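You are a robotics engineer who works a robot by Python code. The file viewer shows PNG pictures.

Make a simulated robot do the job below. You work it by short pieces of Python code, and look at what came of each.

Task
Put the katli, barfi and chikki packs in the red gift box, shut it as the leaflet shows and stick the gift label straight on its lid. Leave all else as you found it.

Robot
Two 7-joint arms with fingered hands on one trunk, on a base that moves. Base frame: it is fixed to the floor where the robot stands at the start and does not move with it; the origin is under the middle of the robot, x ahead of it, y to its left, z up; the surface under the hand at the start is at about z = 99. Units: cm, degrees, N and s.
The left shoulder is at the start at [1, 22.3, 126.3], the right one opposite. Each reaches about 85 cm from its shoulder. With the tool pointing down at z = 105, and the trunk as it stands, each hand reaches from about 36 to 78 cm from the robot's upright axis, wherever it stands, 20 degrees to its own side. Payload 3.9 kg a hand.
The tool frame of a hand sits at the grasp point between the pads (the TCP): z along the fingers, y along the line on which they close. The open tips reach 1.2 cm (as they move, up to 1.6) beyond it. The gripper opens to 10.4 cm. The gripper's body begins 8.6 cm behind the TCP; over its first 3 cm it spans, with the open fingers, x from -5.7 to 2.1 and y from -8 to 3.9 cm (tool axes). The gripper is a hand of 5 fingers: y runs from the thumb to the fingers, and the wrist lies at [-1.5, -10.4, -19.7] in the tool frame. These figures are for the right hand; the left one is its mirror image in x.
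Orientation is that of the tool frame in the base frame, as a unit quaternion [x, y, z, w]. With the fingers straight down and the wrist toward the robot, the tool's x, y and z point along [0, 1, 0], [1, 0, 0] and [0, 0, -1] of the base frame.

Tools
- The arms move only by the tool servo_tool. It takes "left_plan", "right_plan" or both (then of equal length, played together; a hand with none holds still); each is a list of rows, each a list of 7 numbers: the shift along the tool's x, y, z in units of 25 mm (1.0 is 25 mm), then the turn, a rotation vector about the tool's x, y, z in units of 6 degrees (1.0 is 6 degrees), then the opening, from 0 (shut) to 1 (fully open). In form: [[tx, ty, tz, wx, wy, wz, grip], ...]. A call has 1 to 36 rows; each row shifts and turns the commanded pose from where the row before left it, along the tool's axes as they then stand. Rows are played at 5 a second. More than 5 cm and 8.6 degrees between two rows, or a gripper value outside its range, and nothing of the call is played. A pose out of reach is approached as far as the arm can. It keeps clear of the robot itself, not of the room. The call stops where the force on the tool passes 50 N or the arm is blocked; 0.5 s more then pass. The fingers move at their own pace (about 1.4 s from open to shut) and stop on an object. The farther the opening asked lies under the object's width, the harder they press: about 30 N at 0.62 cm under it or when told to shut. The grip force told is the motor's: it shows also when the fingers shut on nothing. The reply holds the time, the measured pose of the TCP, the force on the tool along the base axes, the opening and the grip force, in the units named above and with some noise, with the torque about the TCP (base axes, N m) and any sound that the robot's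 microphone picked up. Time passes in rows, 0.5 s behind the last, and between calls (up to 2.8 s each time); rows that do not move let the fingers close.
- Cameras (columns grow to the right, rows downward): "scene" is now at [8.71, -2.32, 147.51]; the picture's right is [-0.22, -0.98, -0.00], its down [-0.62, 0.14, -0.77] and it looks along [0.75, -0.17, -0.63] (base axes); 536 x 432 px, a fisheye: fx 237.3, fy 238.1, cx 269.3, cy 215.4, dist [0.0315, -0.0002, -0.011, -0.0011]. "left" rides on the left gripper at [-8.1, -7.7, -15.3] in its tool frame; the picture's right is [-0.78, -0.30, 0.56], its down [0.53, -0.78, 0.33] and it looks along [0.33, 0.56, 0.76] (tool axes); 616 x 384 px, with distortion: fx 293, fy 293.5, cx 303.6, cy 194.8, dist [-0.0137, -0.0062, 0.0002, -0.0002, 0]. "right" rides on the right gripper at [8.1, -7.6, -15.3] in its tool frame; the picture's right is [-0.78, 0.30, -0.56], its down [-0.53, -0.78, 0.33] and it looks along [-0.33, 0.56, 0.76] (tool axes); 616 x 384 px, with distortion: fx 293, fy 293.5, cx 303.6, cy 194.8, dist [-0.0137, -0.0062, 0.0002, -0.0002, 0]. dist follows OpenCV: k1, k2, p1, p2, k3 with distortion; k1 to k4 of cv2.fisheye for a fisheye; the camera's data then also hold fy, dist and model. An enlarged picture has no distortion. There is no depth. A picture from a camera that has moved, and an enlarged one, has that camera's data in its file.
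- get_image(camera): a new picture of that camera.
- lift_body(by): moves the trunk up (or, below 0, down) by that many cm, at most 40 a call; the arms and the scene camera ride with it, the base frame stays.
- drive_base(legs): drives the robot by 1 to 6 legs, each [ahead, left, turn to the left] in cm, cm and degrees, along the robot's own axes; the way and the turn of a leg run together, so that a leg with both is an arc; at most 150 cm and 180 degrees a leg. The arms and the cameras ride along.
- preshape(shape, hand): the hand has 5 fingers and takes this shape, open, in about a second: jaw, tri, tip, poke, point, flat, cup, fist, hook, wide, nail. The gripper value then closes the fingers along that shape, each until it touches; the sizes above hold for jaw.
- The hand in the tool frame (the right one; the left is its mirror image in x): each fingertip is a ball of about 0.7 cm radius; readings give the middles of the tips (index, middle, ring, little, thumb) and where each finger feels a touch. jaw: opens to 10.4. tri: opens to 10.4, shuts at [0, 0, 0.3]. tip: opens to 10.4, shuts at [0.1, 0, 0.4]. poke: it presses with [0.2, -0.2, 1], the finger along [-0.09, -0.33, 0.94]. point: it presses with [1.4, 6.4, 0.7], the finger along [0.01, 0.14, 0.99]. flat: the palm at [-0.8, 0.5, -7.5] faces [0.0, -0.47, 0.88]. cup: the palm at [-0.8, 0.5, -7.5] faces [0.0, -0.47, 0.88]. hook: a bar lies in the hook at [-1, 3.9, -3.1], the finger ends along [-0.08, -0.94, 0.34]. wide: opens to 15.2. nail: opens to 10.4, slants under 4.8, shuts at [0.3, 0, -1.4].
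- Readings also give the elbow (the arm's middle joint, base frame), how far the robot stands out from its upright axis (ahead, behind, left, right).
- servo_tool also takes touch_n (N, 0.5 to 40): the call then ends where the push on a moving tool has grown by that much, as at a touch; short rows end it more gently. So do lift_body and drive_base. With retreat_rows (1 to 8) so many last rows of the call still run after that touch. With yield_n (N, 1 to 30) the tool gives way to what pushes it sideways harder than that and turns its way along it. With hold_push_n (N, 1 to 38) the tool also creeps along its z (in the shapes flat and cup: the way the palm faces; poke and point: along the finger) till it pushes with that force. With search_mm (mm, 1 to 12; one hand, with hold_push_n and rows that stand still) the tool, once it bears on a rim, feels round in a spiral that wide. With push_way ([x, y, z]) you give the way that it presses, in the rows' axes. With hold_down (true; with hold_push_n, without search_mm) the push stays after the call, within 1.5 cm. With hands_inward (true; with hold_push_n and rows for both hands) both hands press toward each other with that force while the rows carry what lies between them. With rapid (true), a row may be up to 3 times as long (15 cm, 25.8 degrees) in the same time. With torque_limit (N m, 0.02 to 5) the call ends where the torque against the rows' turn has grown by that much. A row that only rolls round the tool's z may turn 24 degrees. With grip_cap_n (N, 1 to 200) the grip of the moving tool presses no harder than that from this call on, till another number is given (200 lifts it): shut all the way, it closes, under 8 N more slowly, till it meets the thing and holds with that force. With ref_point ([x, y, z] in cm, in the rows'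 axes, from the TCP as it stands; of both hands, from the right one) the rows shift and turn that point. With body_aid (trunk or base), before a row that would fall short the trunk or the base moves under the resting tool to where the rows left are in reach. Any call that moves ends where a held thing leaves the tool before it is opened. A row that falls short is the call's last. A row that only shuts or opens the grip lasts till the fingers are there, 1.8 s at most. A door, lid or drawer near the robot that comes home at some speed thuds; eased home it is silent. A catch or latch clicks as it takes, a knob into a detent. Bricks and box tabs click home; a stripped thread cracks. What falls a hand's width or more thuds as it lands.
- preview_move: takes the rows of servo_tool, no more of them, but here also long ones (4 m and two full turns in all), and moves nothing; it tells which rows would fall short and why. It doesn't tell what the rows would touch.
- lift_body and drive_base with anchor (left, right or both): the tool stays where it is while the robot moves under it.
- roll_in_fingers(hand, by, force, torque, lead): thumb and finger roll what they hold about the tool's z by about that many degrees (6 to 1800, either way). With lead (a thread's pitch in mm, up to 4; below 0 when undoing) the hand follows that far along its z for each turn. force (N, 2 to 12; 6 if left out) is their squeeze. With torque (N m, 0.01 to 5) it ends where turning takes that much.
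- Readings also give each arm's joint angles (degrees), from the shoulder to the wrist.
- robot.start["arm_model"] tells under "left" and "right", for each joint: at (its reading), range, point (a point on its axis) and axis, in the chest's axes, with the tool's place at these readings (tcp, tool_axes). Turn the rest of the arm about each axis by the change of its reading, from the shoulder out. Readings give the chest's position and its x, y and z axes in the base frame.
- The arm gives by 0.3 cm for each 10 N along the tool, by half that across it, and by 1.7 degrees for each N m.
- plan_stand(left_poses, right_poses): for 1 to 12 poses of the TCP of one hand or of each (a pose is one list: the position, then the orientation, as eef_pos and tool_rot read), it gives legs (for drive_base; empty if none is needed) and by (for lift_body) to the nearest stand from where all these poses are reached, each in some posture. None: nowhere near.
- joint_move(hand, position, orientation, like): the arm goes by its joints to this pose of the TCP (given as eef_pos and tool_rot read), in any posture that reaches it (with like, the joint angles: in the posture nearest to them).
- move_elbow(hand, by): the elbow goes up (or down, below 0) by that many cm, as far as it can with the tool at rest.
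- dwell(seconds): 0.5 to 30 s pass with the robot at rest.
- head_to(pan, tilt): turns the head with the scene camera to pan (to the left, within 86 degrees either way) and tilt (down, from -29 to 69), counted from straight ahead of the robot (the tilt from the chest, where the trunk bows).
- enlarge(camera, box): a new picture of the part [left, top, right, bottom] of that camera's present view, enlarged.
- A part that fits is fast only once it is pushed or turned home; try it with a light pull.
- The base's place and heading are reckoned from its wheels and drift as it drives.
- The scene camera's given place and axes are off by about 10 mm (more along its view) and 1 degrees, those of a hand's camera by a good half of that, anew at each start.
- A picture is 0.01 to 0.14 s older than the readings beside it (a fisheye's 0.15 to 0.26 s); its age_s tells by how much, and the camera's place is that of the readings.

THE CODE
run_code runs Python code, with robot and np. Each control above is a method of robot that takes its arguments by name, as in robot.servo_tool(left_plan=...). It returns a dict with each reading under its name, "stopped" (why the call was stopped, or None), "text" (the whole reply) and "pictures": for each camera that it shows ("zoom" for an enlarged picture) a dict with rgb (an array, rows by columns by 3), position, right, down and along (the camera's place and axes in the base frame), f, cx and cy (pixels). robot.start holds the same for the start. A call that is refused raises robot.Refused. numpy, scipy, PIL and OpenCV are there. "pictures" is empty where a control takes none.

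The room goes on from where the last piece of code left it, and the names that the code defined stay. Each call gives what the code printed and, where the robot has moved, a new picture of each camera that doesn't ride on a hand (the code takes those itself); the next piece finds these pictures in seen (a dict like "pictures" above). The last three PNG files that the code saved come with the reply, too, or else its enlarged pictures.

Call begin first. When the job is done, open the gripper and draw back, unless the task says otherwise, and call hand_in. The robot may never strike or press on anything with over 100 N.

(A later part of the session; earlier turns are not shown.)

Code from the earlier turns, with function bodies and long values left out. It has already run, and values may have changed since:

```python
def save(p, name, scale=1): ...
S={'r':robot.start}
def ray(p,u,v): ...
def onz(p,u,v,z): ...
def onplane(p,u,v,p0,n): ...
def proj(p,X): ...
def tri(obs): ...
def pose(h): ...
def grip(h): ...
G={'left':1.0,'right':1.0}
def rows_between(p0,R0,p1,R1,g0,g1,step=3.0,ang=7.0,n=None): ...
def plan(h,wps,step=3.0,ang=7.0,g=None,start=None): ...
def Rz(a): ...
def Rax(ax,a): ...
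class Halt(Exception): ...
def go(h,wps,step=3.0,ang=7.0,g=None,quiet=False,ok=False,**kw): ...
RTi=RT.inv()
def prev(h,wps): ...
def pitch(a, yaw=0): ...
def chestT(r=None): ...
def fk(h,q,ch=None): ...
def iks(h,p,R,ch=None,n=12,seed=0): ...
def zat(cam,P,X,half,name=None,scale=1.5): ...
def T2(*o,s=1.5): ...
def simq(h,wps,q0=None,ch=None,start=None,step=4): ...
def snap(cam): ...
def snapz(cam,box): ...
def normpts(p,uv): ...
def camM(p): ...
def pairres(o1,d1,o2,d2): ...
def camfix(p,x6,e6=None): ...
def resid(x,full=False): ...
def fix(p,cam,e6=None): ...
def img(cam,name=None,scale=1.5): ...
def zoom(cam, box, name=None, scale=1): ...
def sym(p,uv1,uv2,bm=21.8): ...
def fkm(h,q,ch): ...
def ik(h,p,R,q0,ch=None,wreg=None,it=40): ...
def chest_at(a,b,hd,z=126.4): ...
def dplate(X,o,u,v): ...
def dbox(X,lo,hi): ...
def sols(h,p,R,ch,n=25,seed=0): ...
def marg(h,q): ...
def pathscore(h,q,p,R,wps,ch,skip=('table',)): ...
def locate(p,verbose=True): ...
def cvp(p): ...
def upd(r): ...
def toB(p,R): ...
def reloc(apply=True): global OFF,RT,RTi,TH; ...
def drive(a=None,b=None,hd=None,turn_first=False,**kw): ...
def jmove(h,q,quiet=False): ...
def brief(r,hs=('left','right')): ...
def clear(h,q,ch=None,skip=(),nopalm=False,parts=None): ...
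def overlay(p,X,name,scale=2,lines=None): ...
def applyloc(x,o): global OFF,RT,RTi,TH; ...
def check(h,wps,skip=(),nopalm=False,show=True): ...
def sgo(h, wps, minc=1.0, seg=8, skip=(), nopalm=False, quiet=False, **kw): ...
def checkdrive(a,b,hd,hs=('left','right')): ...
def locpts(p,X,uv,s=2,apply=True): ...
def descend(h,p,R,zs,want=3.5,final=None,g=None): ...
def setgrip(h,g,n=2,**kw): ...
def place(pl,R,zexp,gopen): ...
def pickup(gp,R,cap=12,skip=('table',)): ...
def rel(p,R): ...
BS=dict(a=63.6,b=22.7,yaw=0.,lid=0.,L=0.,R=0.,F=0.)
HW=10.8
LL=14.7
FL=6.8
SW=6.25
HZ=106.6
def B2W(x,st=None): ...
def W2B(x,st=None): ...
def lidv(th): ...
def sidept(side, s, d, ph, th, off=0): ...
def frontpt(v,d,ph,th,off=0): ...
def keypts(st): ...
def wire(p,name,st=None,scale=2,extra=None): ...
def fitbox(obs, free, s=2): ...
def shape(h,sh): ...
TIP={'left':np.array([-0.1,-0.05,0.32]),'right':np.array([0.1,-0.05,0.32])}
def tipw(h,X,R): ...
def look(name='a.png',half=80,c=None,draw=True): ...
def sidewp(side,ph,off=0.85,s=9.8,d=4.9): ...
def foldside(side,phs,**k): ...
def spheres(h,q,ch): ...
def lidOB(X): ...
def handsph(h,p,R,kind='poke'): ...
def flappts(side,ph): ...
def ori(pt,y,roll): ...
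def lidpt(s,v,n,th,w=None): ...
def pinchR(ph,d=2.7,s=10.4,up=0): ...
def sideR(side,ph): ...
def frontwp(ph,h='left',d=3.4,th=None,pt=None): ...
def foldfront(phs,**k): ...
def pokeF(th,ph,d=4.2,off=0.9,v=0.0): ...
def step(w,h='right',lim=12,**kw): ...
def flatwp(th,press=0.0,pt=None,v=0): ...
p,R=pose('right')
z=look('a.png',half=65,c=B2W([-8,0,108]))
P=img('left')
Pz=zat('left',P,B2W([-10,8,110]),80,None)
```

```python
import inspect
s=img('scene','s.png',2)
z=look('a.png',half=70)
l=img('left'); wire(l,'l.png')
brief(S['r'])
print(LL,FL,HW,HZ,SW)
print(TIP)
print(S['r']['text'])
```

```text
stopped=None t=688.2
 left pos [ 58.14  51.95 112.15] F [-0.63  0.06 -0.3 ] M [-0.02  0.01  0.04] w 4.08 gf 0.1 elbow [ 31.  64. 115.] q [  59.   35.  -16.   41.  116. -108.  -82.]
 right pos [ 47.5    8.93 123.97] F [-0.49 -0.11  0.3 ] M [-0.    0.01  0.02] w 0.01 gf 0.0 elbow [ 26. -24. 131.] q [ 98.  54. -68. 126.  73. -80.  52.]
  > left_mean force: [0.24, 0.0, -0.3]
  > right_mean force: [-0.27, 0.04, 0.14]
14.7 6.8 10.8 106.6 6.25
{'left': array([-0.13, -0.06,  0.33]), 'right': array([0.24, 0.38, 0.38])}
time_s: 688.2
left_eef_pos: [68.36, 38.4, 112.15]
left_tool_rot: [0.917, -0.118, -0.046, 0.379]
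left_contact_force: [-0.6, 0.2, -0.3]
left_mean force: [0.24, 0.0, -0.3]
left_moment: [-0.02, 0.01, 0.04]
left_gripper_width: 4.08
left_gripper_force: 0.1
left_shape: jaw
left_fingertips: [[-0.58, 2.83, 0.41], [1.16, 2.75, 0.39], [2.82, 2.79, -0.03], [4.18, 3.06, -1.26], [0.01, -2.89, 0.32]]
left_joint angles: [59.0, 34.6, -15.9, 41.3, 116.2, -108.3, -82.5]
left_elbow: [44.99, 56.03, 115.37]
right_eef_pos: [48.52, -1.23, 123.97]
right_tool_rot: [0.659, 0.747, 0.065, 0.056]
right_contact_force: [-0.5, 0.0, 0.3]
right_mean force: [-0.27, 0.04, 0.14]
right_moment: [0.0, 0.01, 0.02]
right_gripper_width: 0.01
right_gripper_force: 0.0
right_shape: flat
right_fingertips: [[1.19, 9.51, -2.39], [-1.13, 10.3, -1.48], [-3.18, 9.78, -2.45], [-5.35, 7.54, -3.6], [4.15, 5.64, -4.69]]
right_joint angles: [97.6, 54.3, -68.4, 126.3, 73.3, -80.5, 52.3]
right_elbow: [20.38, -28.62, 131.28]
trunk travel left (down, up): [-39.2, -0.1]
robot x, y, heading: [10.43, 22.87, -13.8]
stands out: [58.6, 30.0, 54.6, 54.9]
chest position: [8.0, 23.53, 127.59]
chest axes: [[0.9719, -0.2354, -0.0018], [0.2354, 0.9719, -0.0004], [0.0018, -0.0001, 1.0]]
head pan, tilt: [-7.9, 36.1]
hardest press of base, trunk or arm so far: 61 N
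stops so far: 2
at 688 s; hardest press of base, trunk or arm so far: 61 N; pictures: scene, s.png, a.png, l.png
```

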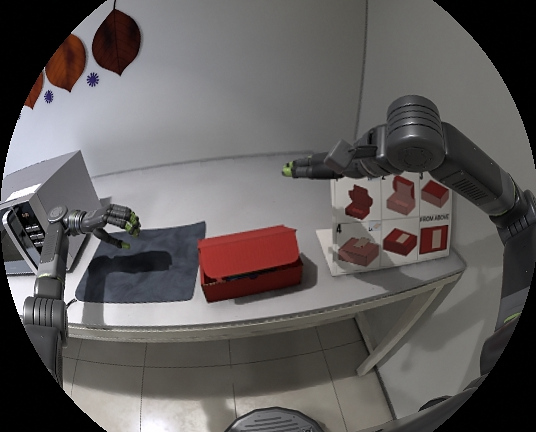

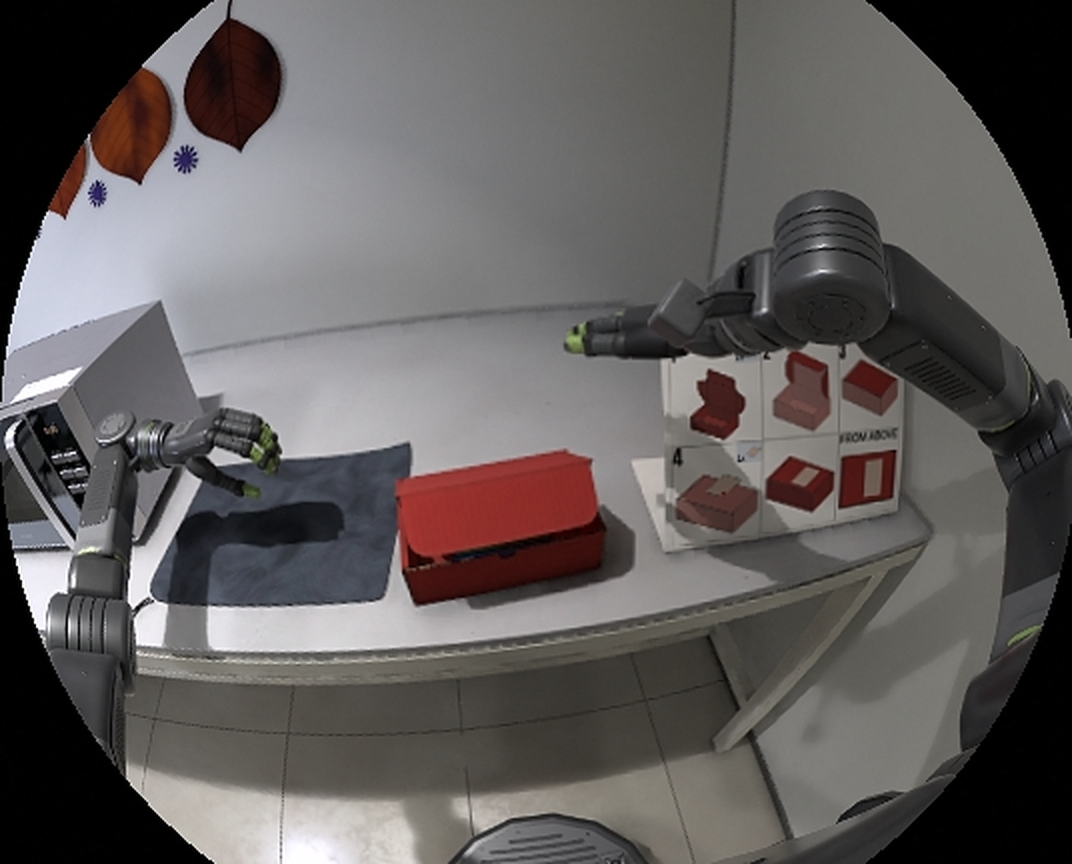

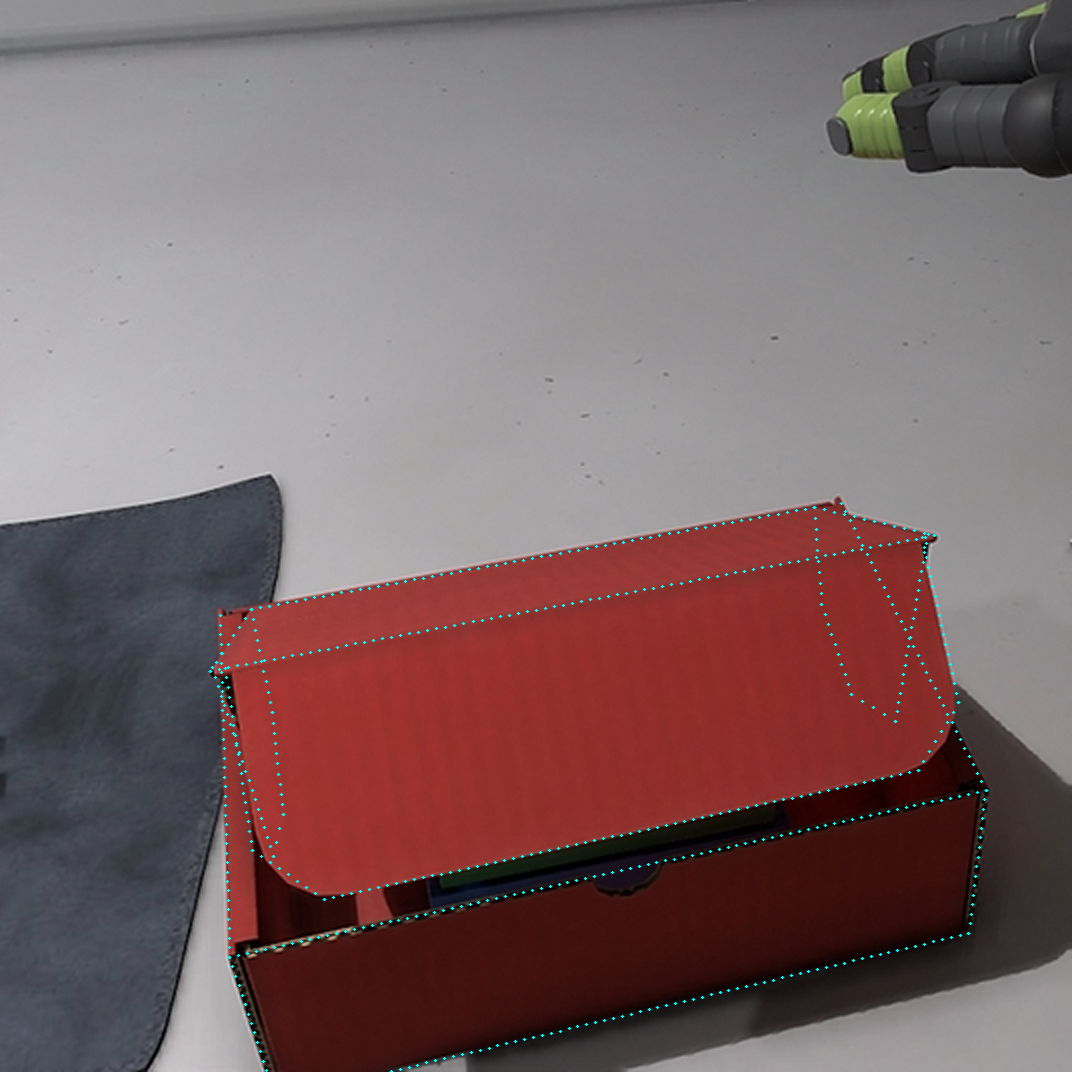

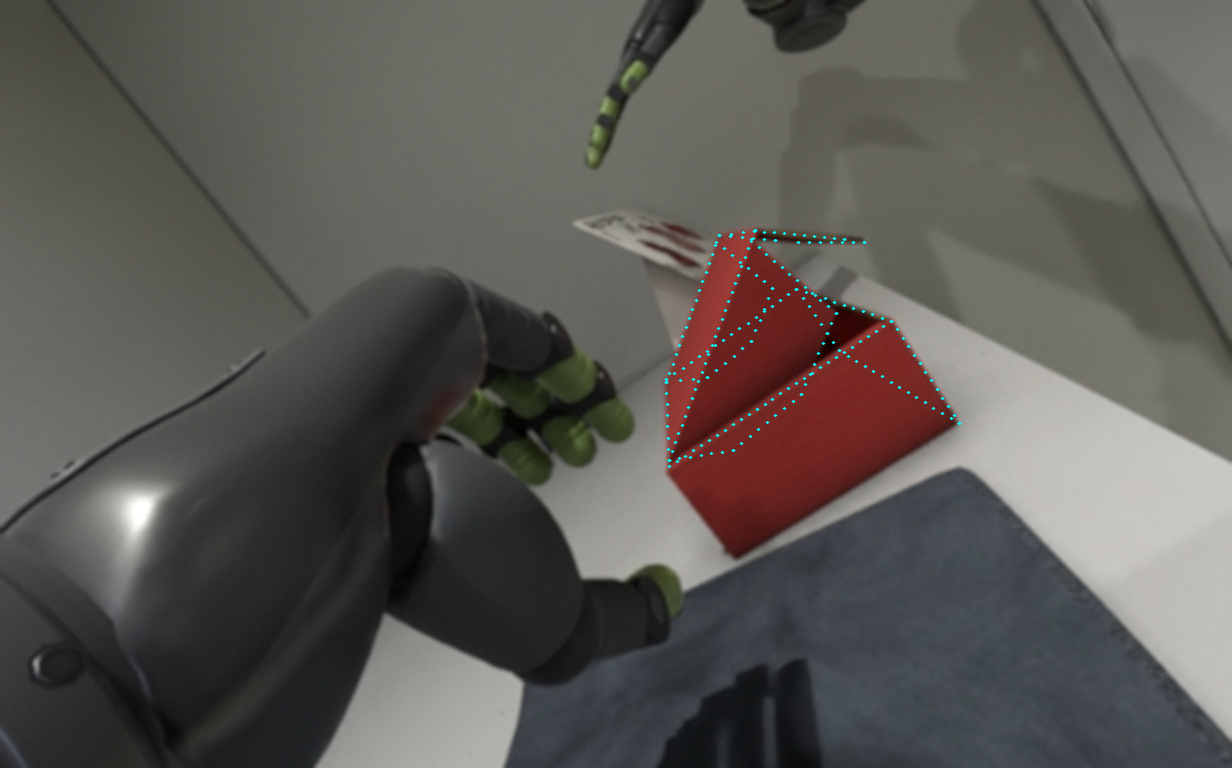

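```python
def cg(th,ph,d=4.5,s=11.0,off=0.9,n=0.9,v=0.0):
    T=frontpt(v,d,ph,th,off); F=lidpt(s,v,-n,th); y=F-T; sep=np.linalg.norm(y); pt=np.degrees(np.arctan2(y[2],y[0]))
    R=pitch(pt,BS['yaw']); p=B2W((T+F)/2)-R.apply([0,0,0.35])
    return p,R,(sep-1.6)/10.4,pt
for a in [(55.5,77),(55.5,90),(57,100),(58,107),(63,107),(69,107)]:
    p,R,g,pt=cg(*a); print(a,p.round(2),round(g,3),round(pt,1), 'tip',frontpt(0,FL,a[1],a[0]).round(2),'thumb',frontpt(0,4.5,a[1],a[0],0.9).round(2))
p,R,g,pt=cg(55.5,77)
wps=[(p+[0,0,8],R),(p,R)]+[cg(*a)[:2] for a in [(58,107),(69,107)]]
check('right',wps,skip=('lid','boxwalls'))
```

```text
(55.5, 77) [ 50.48  22.19 113.41] 0.573 7.8 tip [-17.08   0.   110.33] thumb [-15.99   0.   112.55]
(55.5, 90) [ 50.75  22.22 112.99] 0.528 15.1 tip [-15.92   0.   109.32] thumb [-15.36   0.   111.73]
(57, 100) [ 50.87  22.23 112.4 ] 0.488 22.3 tip [-14.94   0.   108.35] thumb [-14.87   0.   110.82]
(58, 107) [ 50.99  22.24 112.05] 0.457 27.3 tip [-14.18   0.   107.82] thumb [-14.45   0.   110.28]
(63, 107) [ 50.56  22.2  110.99] 0.457 32.3 tip [-14.23   0.   106.58] thumb [-14.72   0.   109.  ]
(69, 107) [ 50.17  22.16 109.69] 0.457 38.3 tip [-14.15   0.   105.08] thumb [-14.89   0.   107.44]
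check right clear (9.7, 'leaflet', 'finger') margin 14 err 0.01 q end [  84.   25. -104.  130.    1.  -97.  101.] elbow [ 36. -11. 124.]
at 688 s; hardest press of base, trunk or arm so far: 61 N; pictures: none, as the robot has not moved
```

```python
shape('right','jaw')
p,R,g,pt=cg(55.5,77,off=1.7,n=1.7)
print(p,g,pt)
setgrip('right',0.72,2,grip_cap_n=18)
sgo('right',[(p+[0,0,7],R)],skip=('lid','boxwalls'))
go('right',[(p,R)],step=1.5)
print(S['r']['right_fingertips'])
l=img('left'); 
def tips(h):
    p,R=pose(h); return p+R.apply(np.array(S['r'][h+'_fingertips']))
wire(l,'l.png',extra=tips('right'))
r_=img('right'); wire(r_,'r.png',extra=tips('right'))
print(W2B(tips('right')).round(2))
```

```text
[ 50.44  22.19 114.03] 0.6681207154526096 7.339800319121162
stopped=None t=690.9
 right pos [ 47.51   8.93 123.97] F [-0.11  0.49  0.7 ] M [-0.03  0.    0.  ] w 7.45 gf 0.1 elbow [ 26. -24. 131.] q [ 98.  54. -68. 126.  73. -80.  52.]
  > left_mean force: [0.15, 0.2, -0.13]
  > right_mean force: [-0.03, -0.02, -0.09]
check right clear (11.2, 'leaflet', 'tip') margin 19 err 0.0 q end [ 99.  24. -78. 113.  60. -94.  79.] elbow [ 36. -10. 133.]
stopped=None t=693.3
 right pos [ 50.56  22.24 120.97] F [ 0.54 -0.59  0.  ] M [ 0.03 -0.    0.  ] w 7.46 gf 0.0 elbow [ 36. -10. 133.] q [ 99.  24. -78. 114.  59. -95.  79.]
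stopped=None t=694.6
 right pos [ 50.38  22.23 114.09] F [-0.26  0.25  0.2 ] M [-0.    0.01  0.  ] w 7.46 gf 0.0 elbow [ 36. -11. 129.] q [ 91.  25. -83. 117.  50. -92.  83.]
[[0.52, 4.37, 0.37], [-1.13, 4.41, 0.37], [-2.8, 4.58, -0.02], [-4.23, 4.65, -1.4], [-0.01, -4.45, 0.26]]
[[ -8.01   0.56 114.28]
 [ -7.97  -1.09 114.29]
 [ -7.86  -2.76 114.7 ]
 [ -7.97  -4.19 116.09]
 [-16.77   0.05 113.27]]
at 695 s; hardest press of base, trunk or arm so far: 61 N; pictures: scene, l.png, r.png
```

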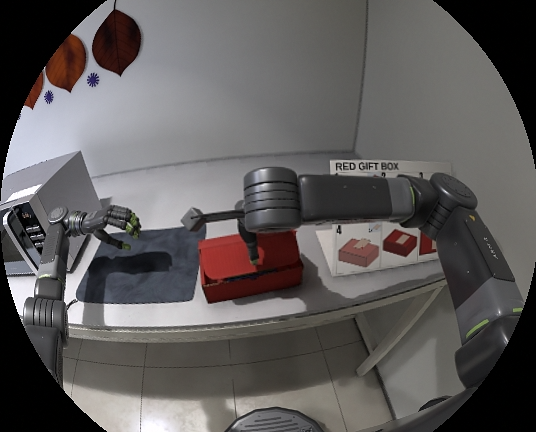

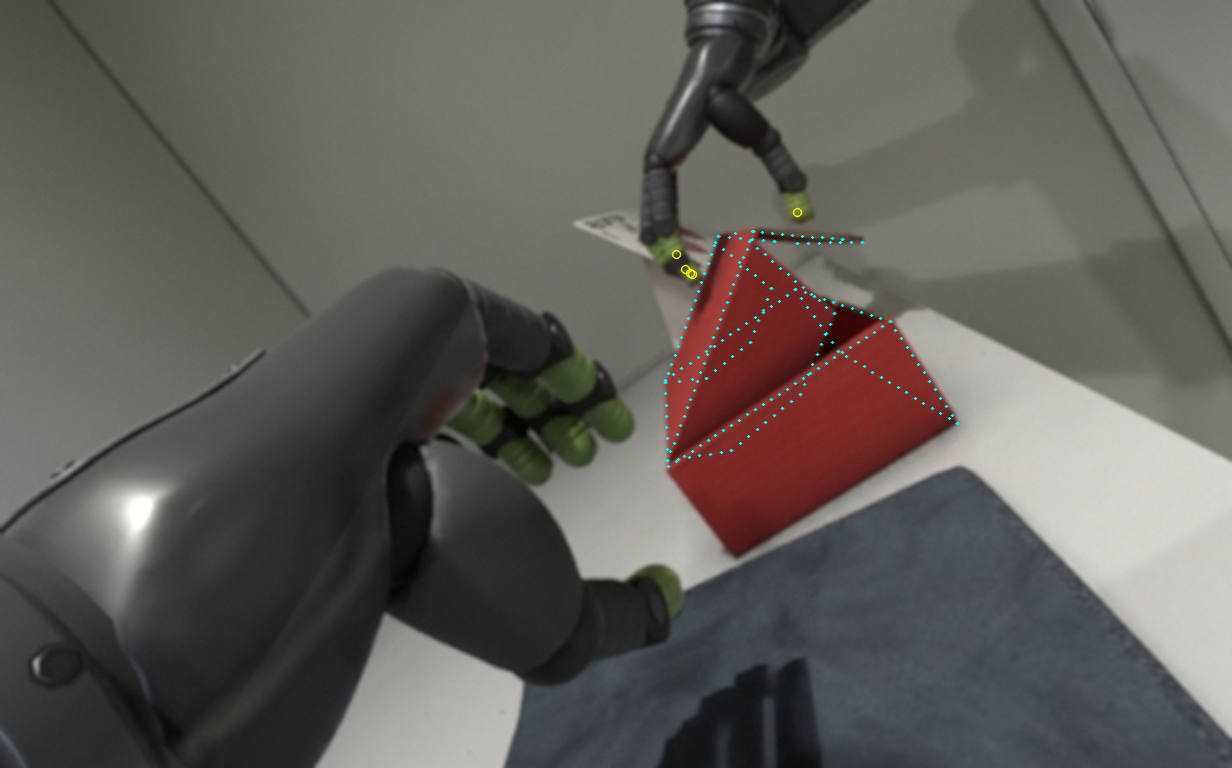

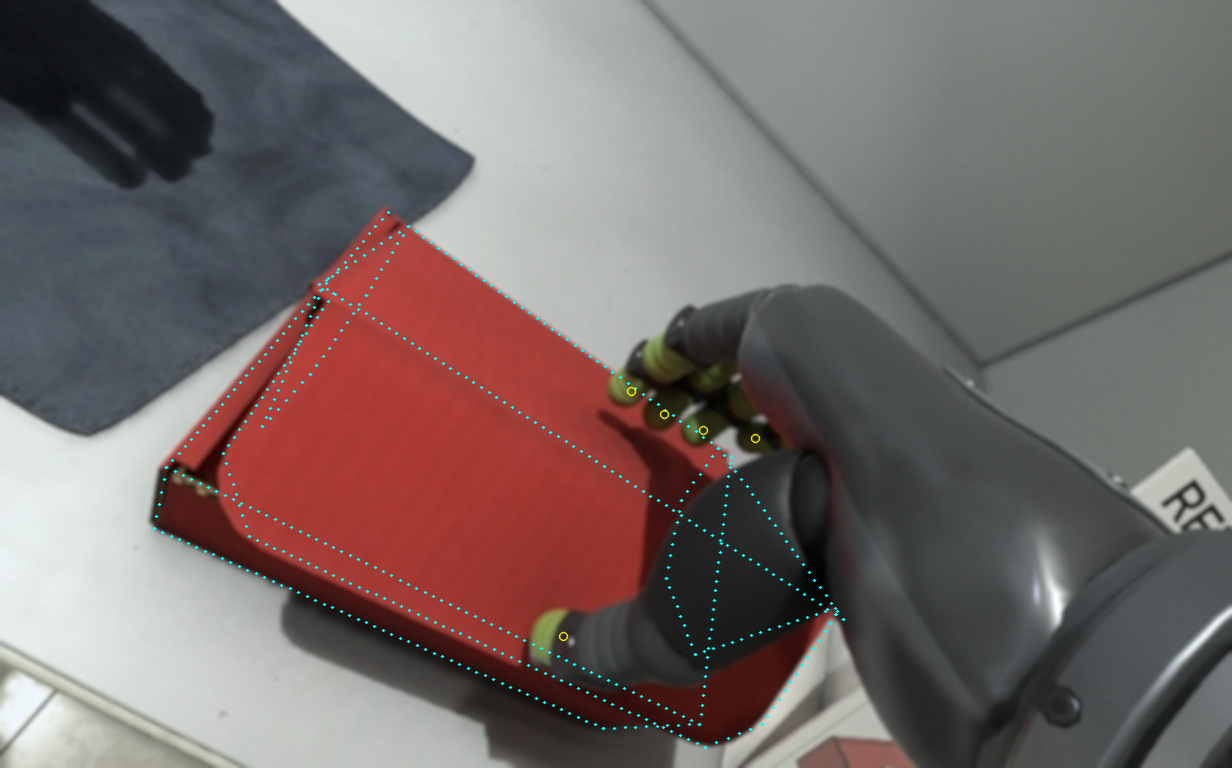

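```python
def gog(h,L,step=0.5,ang=3,**kw):
    p,R=pose(h); g=G[h]; rows=[]
    for w in L:
        rows+=rows_between(p,R,np.array(w[0]),w[1],g,w[2],step,ang); p,R,g=np.array(w[0]),w[1],float(w[2])
    G[h]=g
    r=upd(robot.servo_tool(**{h+'_plan':rows},**kw))
    if r['stopped']: brief(r,(h,)); raise Halt(r['stopped'])
    r=upd(robot.dwell(seconds=0.5)); F=RTi.apply(r[h+'_mean force'])
    print('F',F.round(2),'M',r[h+'_moment'],'w',r[h+'_gripper_width'],'gf',r[h+'_gripper_force'],r.get(h+'_touch'),[l for l in r['text'].split('\n') if 'sound' in l or 'heard' in l or 'touch' in l], W2B(tips(h))[[0,4]].round(2).tolist())
    return r
gog('right',[cg(55.5,78)])
gog('right',[cg(56,87)])
gog('right',[cg(57,96)])
def side(name='l.png',draw=True,half=70):
    l=img('left'); z=zat('left',l,B2W([-10,6,109]),half,None)
    wire(z,name,scale=1.3,extra=tips('right')) if draw else save(z,name,1.3)
    return z
zl=side(half=90)
r_=img('right'); wire(r_,'r.png',extra=tips('right'))
```

```text
F [-0.04 -0.27 -0.03] M [-0.02 -0.01 -0.01] w 5.92 gf 0.1 None [] [[-8.52, 0.56, 113.39], [-15.8, -0.14, 112.52]]
F [-0.54 -0.17  0.52] M [-0.02 -0.    0.02] w 5.65 gf 0.1 [None, None, None, None, [-0.01, -3.31, 0.91]] ['right_touch: [-, -, -, -, [-0.01, -3.31, 0.91]]'] [[-8.66, 0.67, 113.71], [-15.66, 0.13, 112.08]]
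F [-1.04  0.11  0.27] M [-0.    0.05 -0.03] w 5.29 gf 0.0 [None, None, None, None, [0.03, -3.12, 0.84]] ['right_touch: [-, -, -, -, [0.03, -3.12, 0.84]]'] [[-9.05, 0.57, 113.05], [-15.42, 0.0, 110.84]]
at 700 s; hardest press of base, trunk or arm so far: 61 N; pictures: scene, l.png, r.png
```

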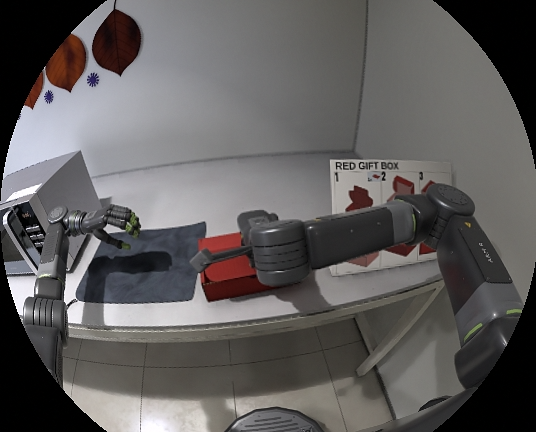

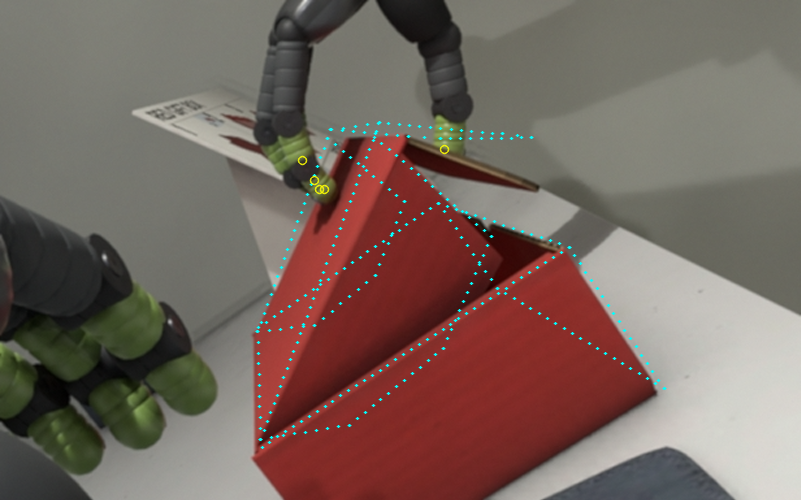

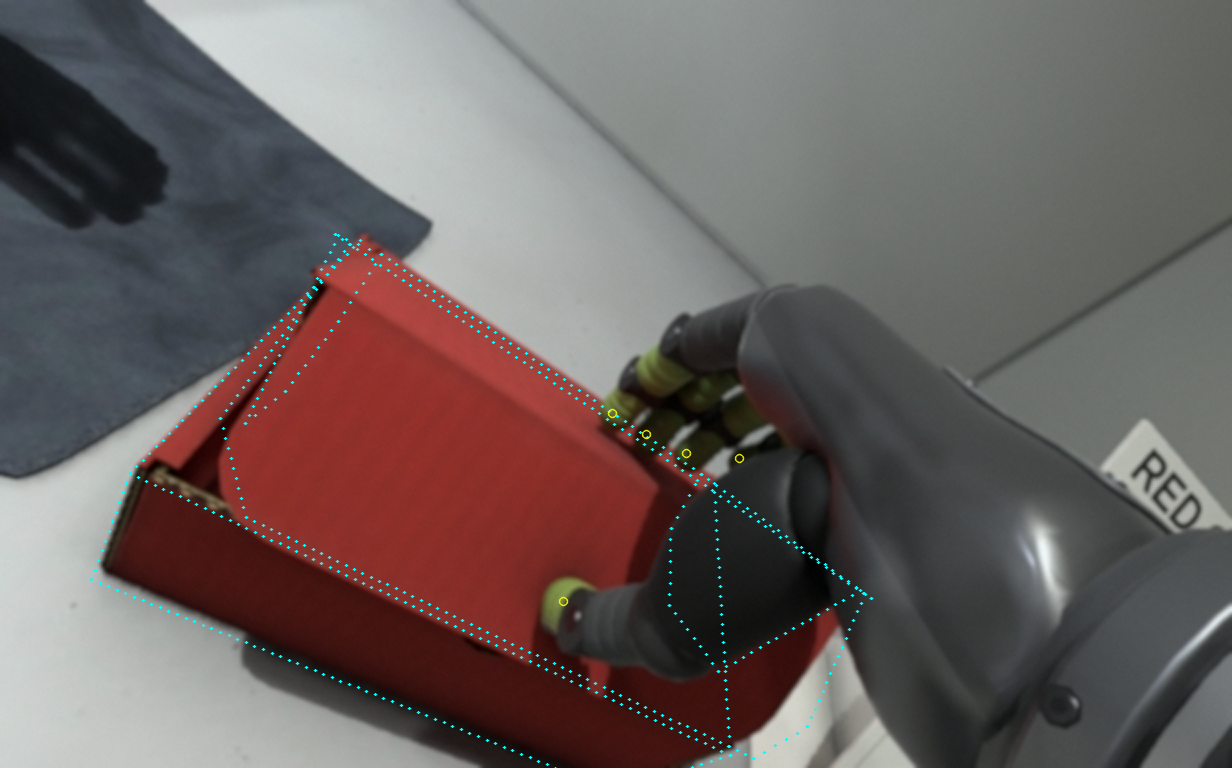

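```python
gog('right',[cg(56,87),cg(55.5,77,off=1.5,n=1.5)])
l=img('left'); zl=zat('left',l,B2W([-8,6,107]),110,None); wire(zl,'l.png',scale=1.5)
r_=img('right'); wire(r_,'r.png',extra=tips('right'))
print(zl['rgb'].shape)
```

```text
F [ 0.26  0.09 -0.14] M [-0.02 -0.01 -0.02] w 6.63 gf 0.0 None [] [[-8.22, 0.57, 113.83], [-16.34, -0.05, 112.91]]
(385, 616, 3)
at 703 s; hardest press of base, trunk or arm so far: 61 N; pictures: scene, l.png, r.png
```

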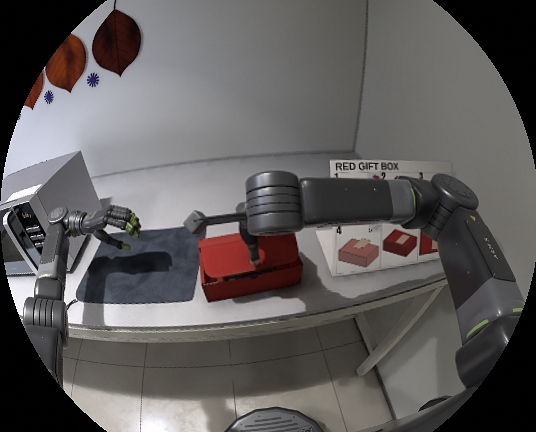

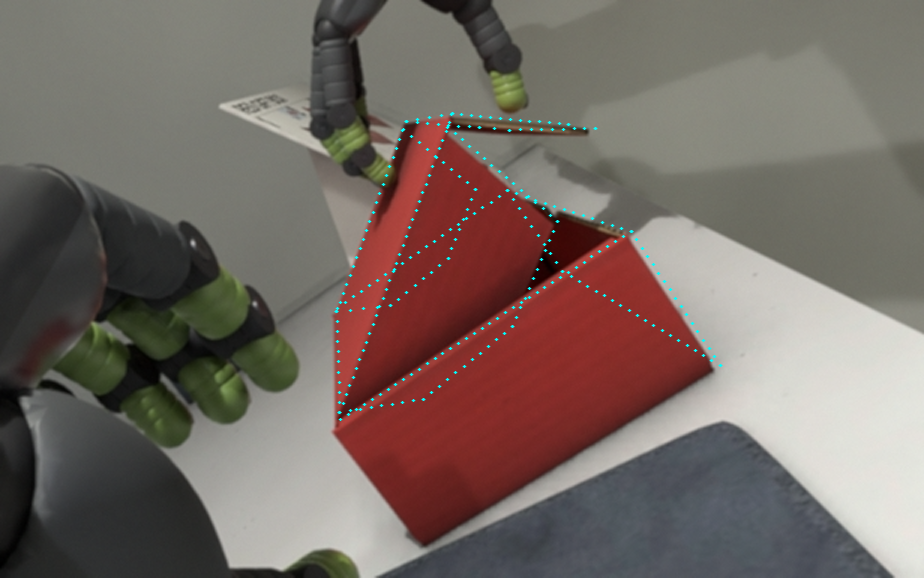

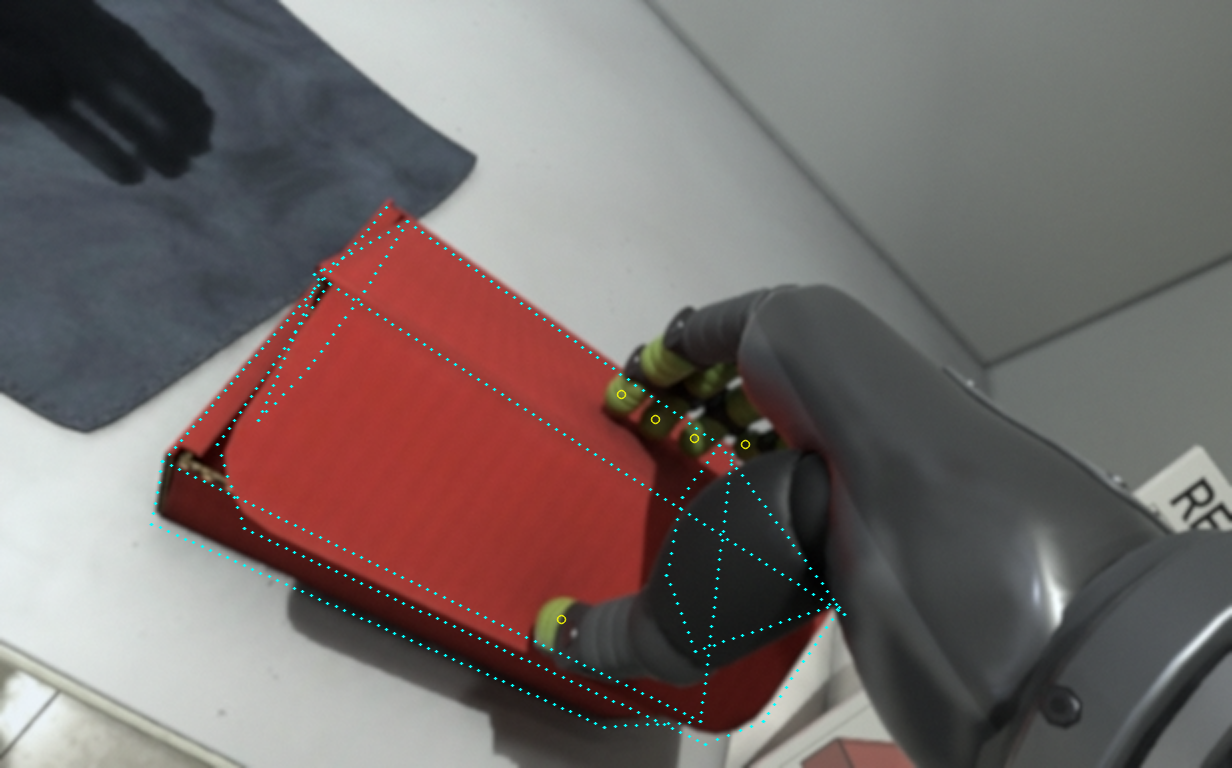

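```python
k=2/1.5
fitbox([(zl,{'FLbot':(714*k,369*k),'FLtop':(628*k,238*k),'BLtop':(333*k,432*k),'BLbot':(425*k,546*k),'lidL':(450*k,123*k),'fcL':(588*k,131*k)}),(r_,{'FLbot':(158,510),'FLtop':(163,455),'BLtop':(390,199),'lidL':(321,268)})],['a','b','yaw','lid','F'])
def bstop(u,z=102.6,v=0.0,pt=22,lean=14,yw=0):
    R=Rz(BS['yaw'])*Rax([0,1,0],lean)*pitch(pt,-90+yw)
    return (B2W([u,v,z]),R)
for pt in (15,22,30):
  for lean in (0,8,14):
    p,R=bstop(1.5,pt=pt,lean=lean)
    T=np.array([[-0.58,4.4,0.4],[0,-4.45,0.27],[-2.4,2,-7],[-2.1,-8,-10],[-8.1,-7.7,-15.3],[1.5,-10.4,-19.7]])
    print(pt,lean,W2B(p+R.apply(T)).round(1).tolist())
    check('left',[(p+[2,10,12],R),(p+[2,0,8],R),(p,R)],skip=('lid','boxwalls'))
```

```text
{'a': 63.2, 'b': 23.7, 'yaw': 6.1, 'lid': 56.0, 'L': 94.5, 'R': 102.3, 'F': 75.1, 'w': 0.1} err cm [0.13 0.25 0.29 0.06 0.16 0.14 0.21 0.33 0.17 0.15]
15 0 [[0.9, -4.4, 103.4], [1.5, 4.2, 101.2], [-0.9, -0.1, 109.9], [-0.6, 10.3, 110.2], [-6.6, 11.4, 115.4], [3.0, 15.1, 118.9]]
check left clear (1.6, 'table', 'tip') margin 11 err 0.01 q end [ 63.   9. -41.  49.  85. -74. -62.] elbow [ 37.  50. 115.]
15 8 [[1.0, -4.4, 103.4], [1.3, 4.2, 101.2], [0.1, -0.1, 110.1], [0.5, 10.3, 110.4], [-4.7, 11.4, 116.4], [5.3, 15.1, 118.6]]
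check left clear (1.7, 'table', 'tip') margin 11 err 0.01 q end [ 68.   5. -40.  36.  89. -79. -64.] elbow [ 38.  48. 117.]
15 14 [[1.1, -4.4, 103.5], [1.2, 4.2, 101.2], [0.9, -0.1, 110.2], [1.3, 10.3, 110.5], [-3.3, 11.4, 117.0], [6.9, 15.1, 118.1]]
check left clear (1.6, 'table', 'tip') margin 2 err 0.95 q end [ 79.  -4. -40.   4.  92. -83. -76.] elbow [ 39.  42. 124.]
22 0 [[0.9, -4.2, 103.9], [1.5, 4.0, 100.7], [-0.9, 0.8, 109.8], [-0.6, 11.2, 108.9], [-6.6, 12.9, 113.9], [3.0, 17.0, 117.0]]
check left clear (1.3, 'table', 'tip') margin 11 err 0.0 q end [ 60.  10. -37.  50.  90. -73. -66.] elbow [ 36.  51. 113.]
22 8 [[1.1, -4.2, 103.9], [1.2, 4.0, 100.7], [0.1, 0.8, 110.1], [0.3, 11.2, 109.1], [-4.9, 12.9, 114.9], [5.0, 17.0, 116.6]]
check left clear (1.3, 'table', 'tip') margin 11 err 0.01 q end [ 65.   7. -37.  38.  92. -77. -66.] elbow [ 37.  49. 115.]
22 14 [[1.2, -4.2, 104.0], [1.0, 4.0, 100.7], [0.9, 0.8, 110.2], [1.0, 11.2, 109.2], [-3.6, 12.9, 115.5], [6.4, 17.0, 116.2]]
check left clear (1.4, 'table', 'tip') margin 5 err 0.13 q end [ 69.   3. -36.  26.  94. -81. -68.] elbow [ 38.  47. 118.]
30 0 [[0.9, -4.0, 104.5], [1.5, 3.7, 100.1], [-0.9, 1.8, 109.7], [-0.6, 11.9, 107.3], [-6.6, 14.3, 112.0], [3.0, 18.9, 114.5]]
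check left clear (1.0, 'table', 'tip') margin 11 err 0.0 q end [ 57.  10. -32.  49.  95. -72. -72.] elbow [ 35.  51. 112.]
30 8 [[1.2, -4.0, 104.5], [1.2, 3.7, 100.2], [0.1, 1.8, 109.9], [0.1, 11.9, 107.5], [-5.2, 14.3, 113.0], [4.6, 18.9, 114.1]]
check left clear (1.0, 'table', 'tip') margin 11 err 0.01 q end [ 61.   8. -33.  39.  97. -76. -71.] elbow [ 36.  49. 114.]
30 14 [[1.4, -4.0, 104.5], [0.9, 3.7, 100.2], [0.9, 1.8, 110.0], [0.6, 11.9, 107.6], [-4.1, 14.3, 113.7], [5.8, 18.9, 113.7]]
check left clear (1.0, 'table', 'tip') margin 10 err 0.01 q end [ 65.   5. -33.  30.  98. -79. -70.] elbow [ 37.  48. 115.]
at 703 s; hardest press of base, trunk or arm so far: 61 N; pictures: none, as the robot has not moved
```

```python
setgrip('left',0.72,2)
p,R=bstop(3.0,z=103.0,pt=15,lean=8,yw=2)
sgo('left',[(p+[0,18,13],R),(p+[1,0,10],R)],skip=('lid','boxwalls'))
go('left',[(p,R)],step=1.5)
print(W2B(tips('left')).round(2))
for u in (2.0,1.5,1.2):
    step(bstop(u,z=103.0,pt=15,lean=8,yw=2),h='left')
print(W2B(tips('left')).round(2))
l=img('left'); wire(l,'l.png',extra=tips('left'))
r_=img('right'); wire(r_,'r.png',extra=tips('left'))
```

```text
stopped=None t=704.7
 left pos [ 58.1   51.97 112.05] F [0.35 0.28 0.  ] M [-0.02  0.01  0.01] w 7.50 gf 0.0 elbow [ 31.  64. 115.] q [  58.   35.  -16.   42.  116. -108.  -83.]
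  > left_mean force: [-0.19, 0.04, -0.1]
  > right_mean force: [0.04, -0.25, 0.05]
check left clear (3.8, 'mw', 'wrist') margin 10 err 0.02 q end [ 82.   2. -39.  25.  89. -84. -61.] elbow [ 39.  46. 125.]
stopped=None t=710.9
 left pos [ 67.35  24.03 112.93] F [-0.24  0.15 -0.8 ] M [-0.03 -0.01  0.  ] w 7.50 gf 0.0 elbow [ 39.  46. 124.] q [ 81.   2. -36.  27.  86. -85. -60.]
stopped=None t=712.6
 left pos [ 66.18  23.95 102.94] F [ 0.66 -0.67 -0.3 ] M [ 0.    0.04 -0.01] w 7.50 gf 0.0 elbow [ 38.  47. 118.] q [ 70.   4. -38.  32.  86. -79. -65.]
[[  2.62  -4.55 103.86]
 [  4.29  -4.44 103.55]
 [  6.04  -4.25 103.71]
 [  7.71  -3.94 104.84]
 [  2.62   4.33 101.42]]
F [-0.4   0.37  0.17] M [-0.01 -0.02  0.  ] None []
F [-0.31 -0.13  0.2 ] M [-0.03 -0.01 -0.01] None []
F [1.45 0.03 0.58] M [ 0.01  0.   -0.07] [None, None, None, None, [-0.58, -4.56, 0.4]] []
[[  0.74  -4.39 104.06]
 [  2.41  -4.27 103.75]
 [  4.15  -4.07 103.9 ]
 [  5.82  -3.75 105.04]
 [  0.89   4.56 101.69]]
at 717 s; hardest press of base, trunk or arm so far: 61 N; pictures: scene, l.png, r.png
```

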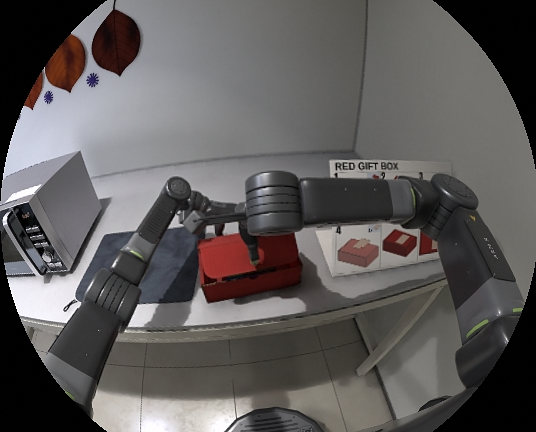

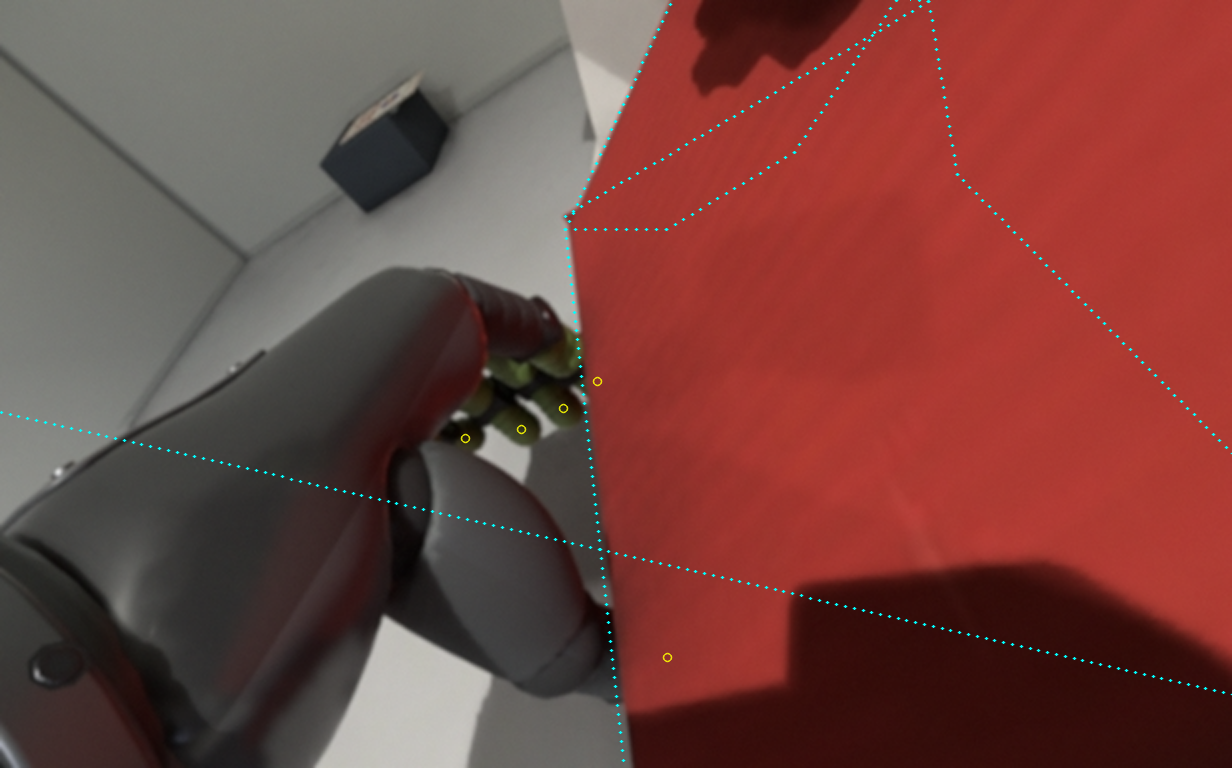

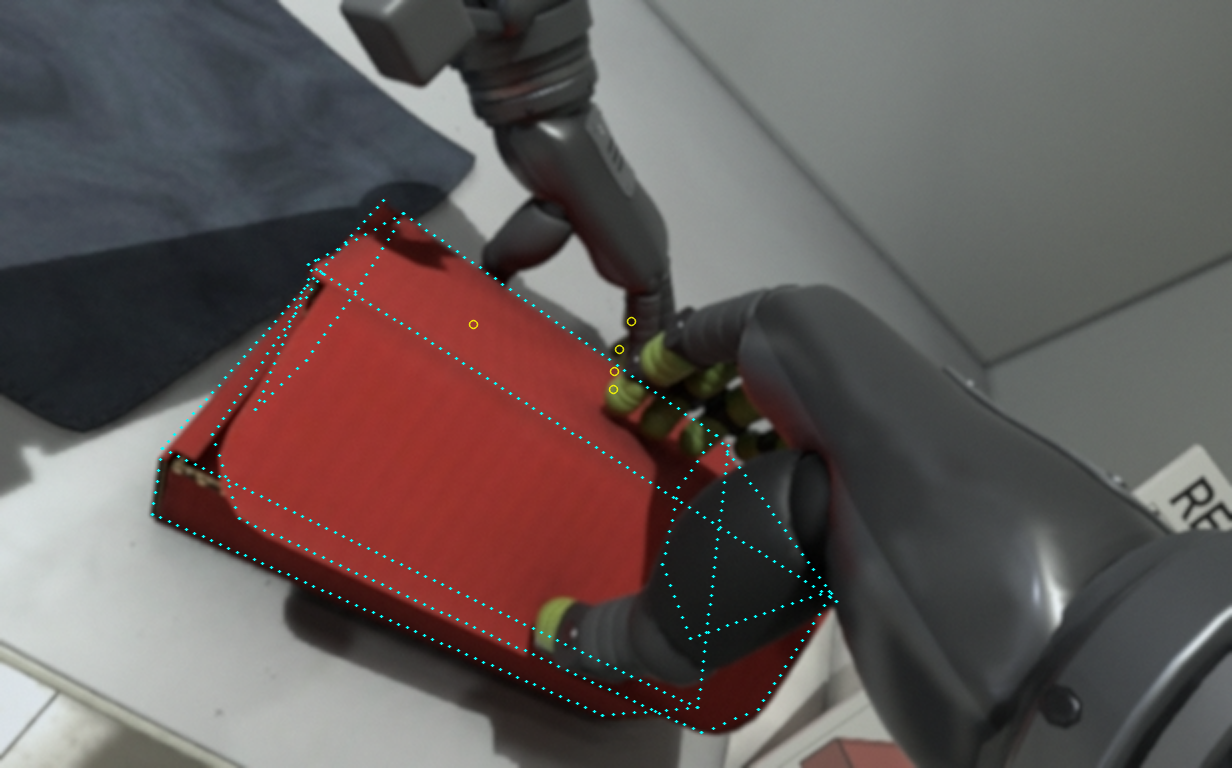

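```python
BS['a']-=0.15
def both():
    print('   left F',RTi.apply(S['r']['left_mean force']).round(2),S['r'].get('left_touch'))
for a in [(56,78),(56,88),(56,97),(56.5,105)]:
    gog('right',[cg(*a,d=4.4)]); both()
st=dict(BS); st.update(lid=57,F=105)
r_=img('right'); wire(r_,'r.png',st=st,extra=tips('right'))
s=img('scene'); z=zat('scene',s,B2W([-15,4,107]),45,None); wire(z,'a.png',st=st)
```

```text
F [ 0.1  -0.31  0.03] M [0.   0.   0.02] w 5.87 gf 0.0 None ['left_touch: [-, -, -, -, [-0.66, -3.54, 0.49]]'] [[-8.81, 0.72, 113.46], [-16.1, 0.21, 112.53]]
   left F [0.86 0.07 0.17] [None, None, None, None, [-0.66, -3.54, 0.49]]
F [-0.74  0.47  0.67] M [ 0.01  0.02 -0.01] w 5.54 gf 0.0 [None, None, None, None, [-0.05, -3.17, 0.9]] ['left_touch: [-, -, -, -, [-0.63, -4.4, 0.46]]', 'right_touch: [-, -, -, -, [-0.05, -3.17, 0.9]]'] [[-8.73, 0.52, 113.47], [-15.56, -0.17, 111.8]]
   left F [ 1.06 -0.15  0.17] [None, None, None, None, [-0.63, -4.4, 0.46]]
F [-1.49 -0.7   0.66] M [-0.02  0.06  0.04] w 5.19 gf 0.1 [None, None, None, None, [0.01, -3.08, 0.75]] ['left_touch: [-, -, -, -, [-0.53, -4.39, 0.38]]', 'right_touch: [-, -, -, -, [0.01, -3.08, 0.75]]'] [[-8.67, 0.66, 113.44], [-15.15, -0.02, 111.33]]
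   left F [ 0.99  0.16 -0.35] [None, None, None, None, [-0.53, -4.39, 0.38]]
F [-2.33 -0.29  0.79] M [ 0.01  0.01 -0.05] w 4.83 gf 0.1 [None, None, None, None, [0.02, -3.0, 0.79]] ['left_touch: [[-1.29, 4.26, 0.52], -, -, -, [-0.51, -4.38, 0.34]]', 'right_touch: [-, -, -, -, [0.02, -3.0, 0.79]]'] [[-8.71, 0.79, 113.34], [-14.67, 0.16, 110.71]]
   left F [ 1.65  0.   -0.65] [[-1.29, 4.26, 0.52], None, None, None, [-0.51, -4.38, 0.34]]
at 723 s; hardest press of base, trunk or arm so far: 61 N; pictures: scene, r.png, a.png
```

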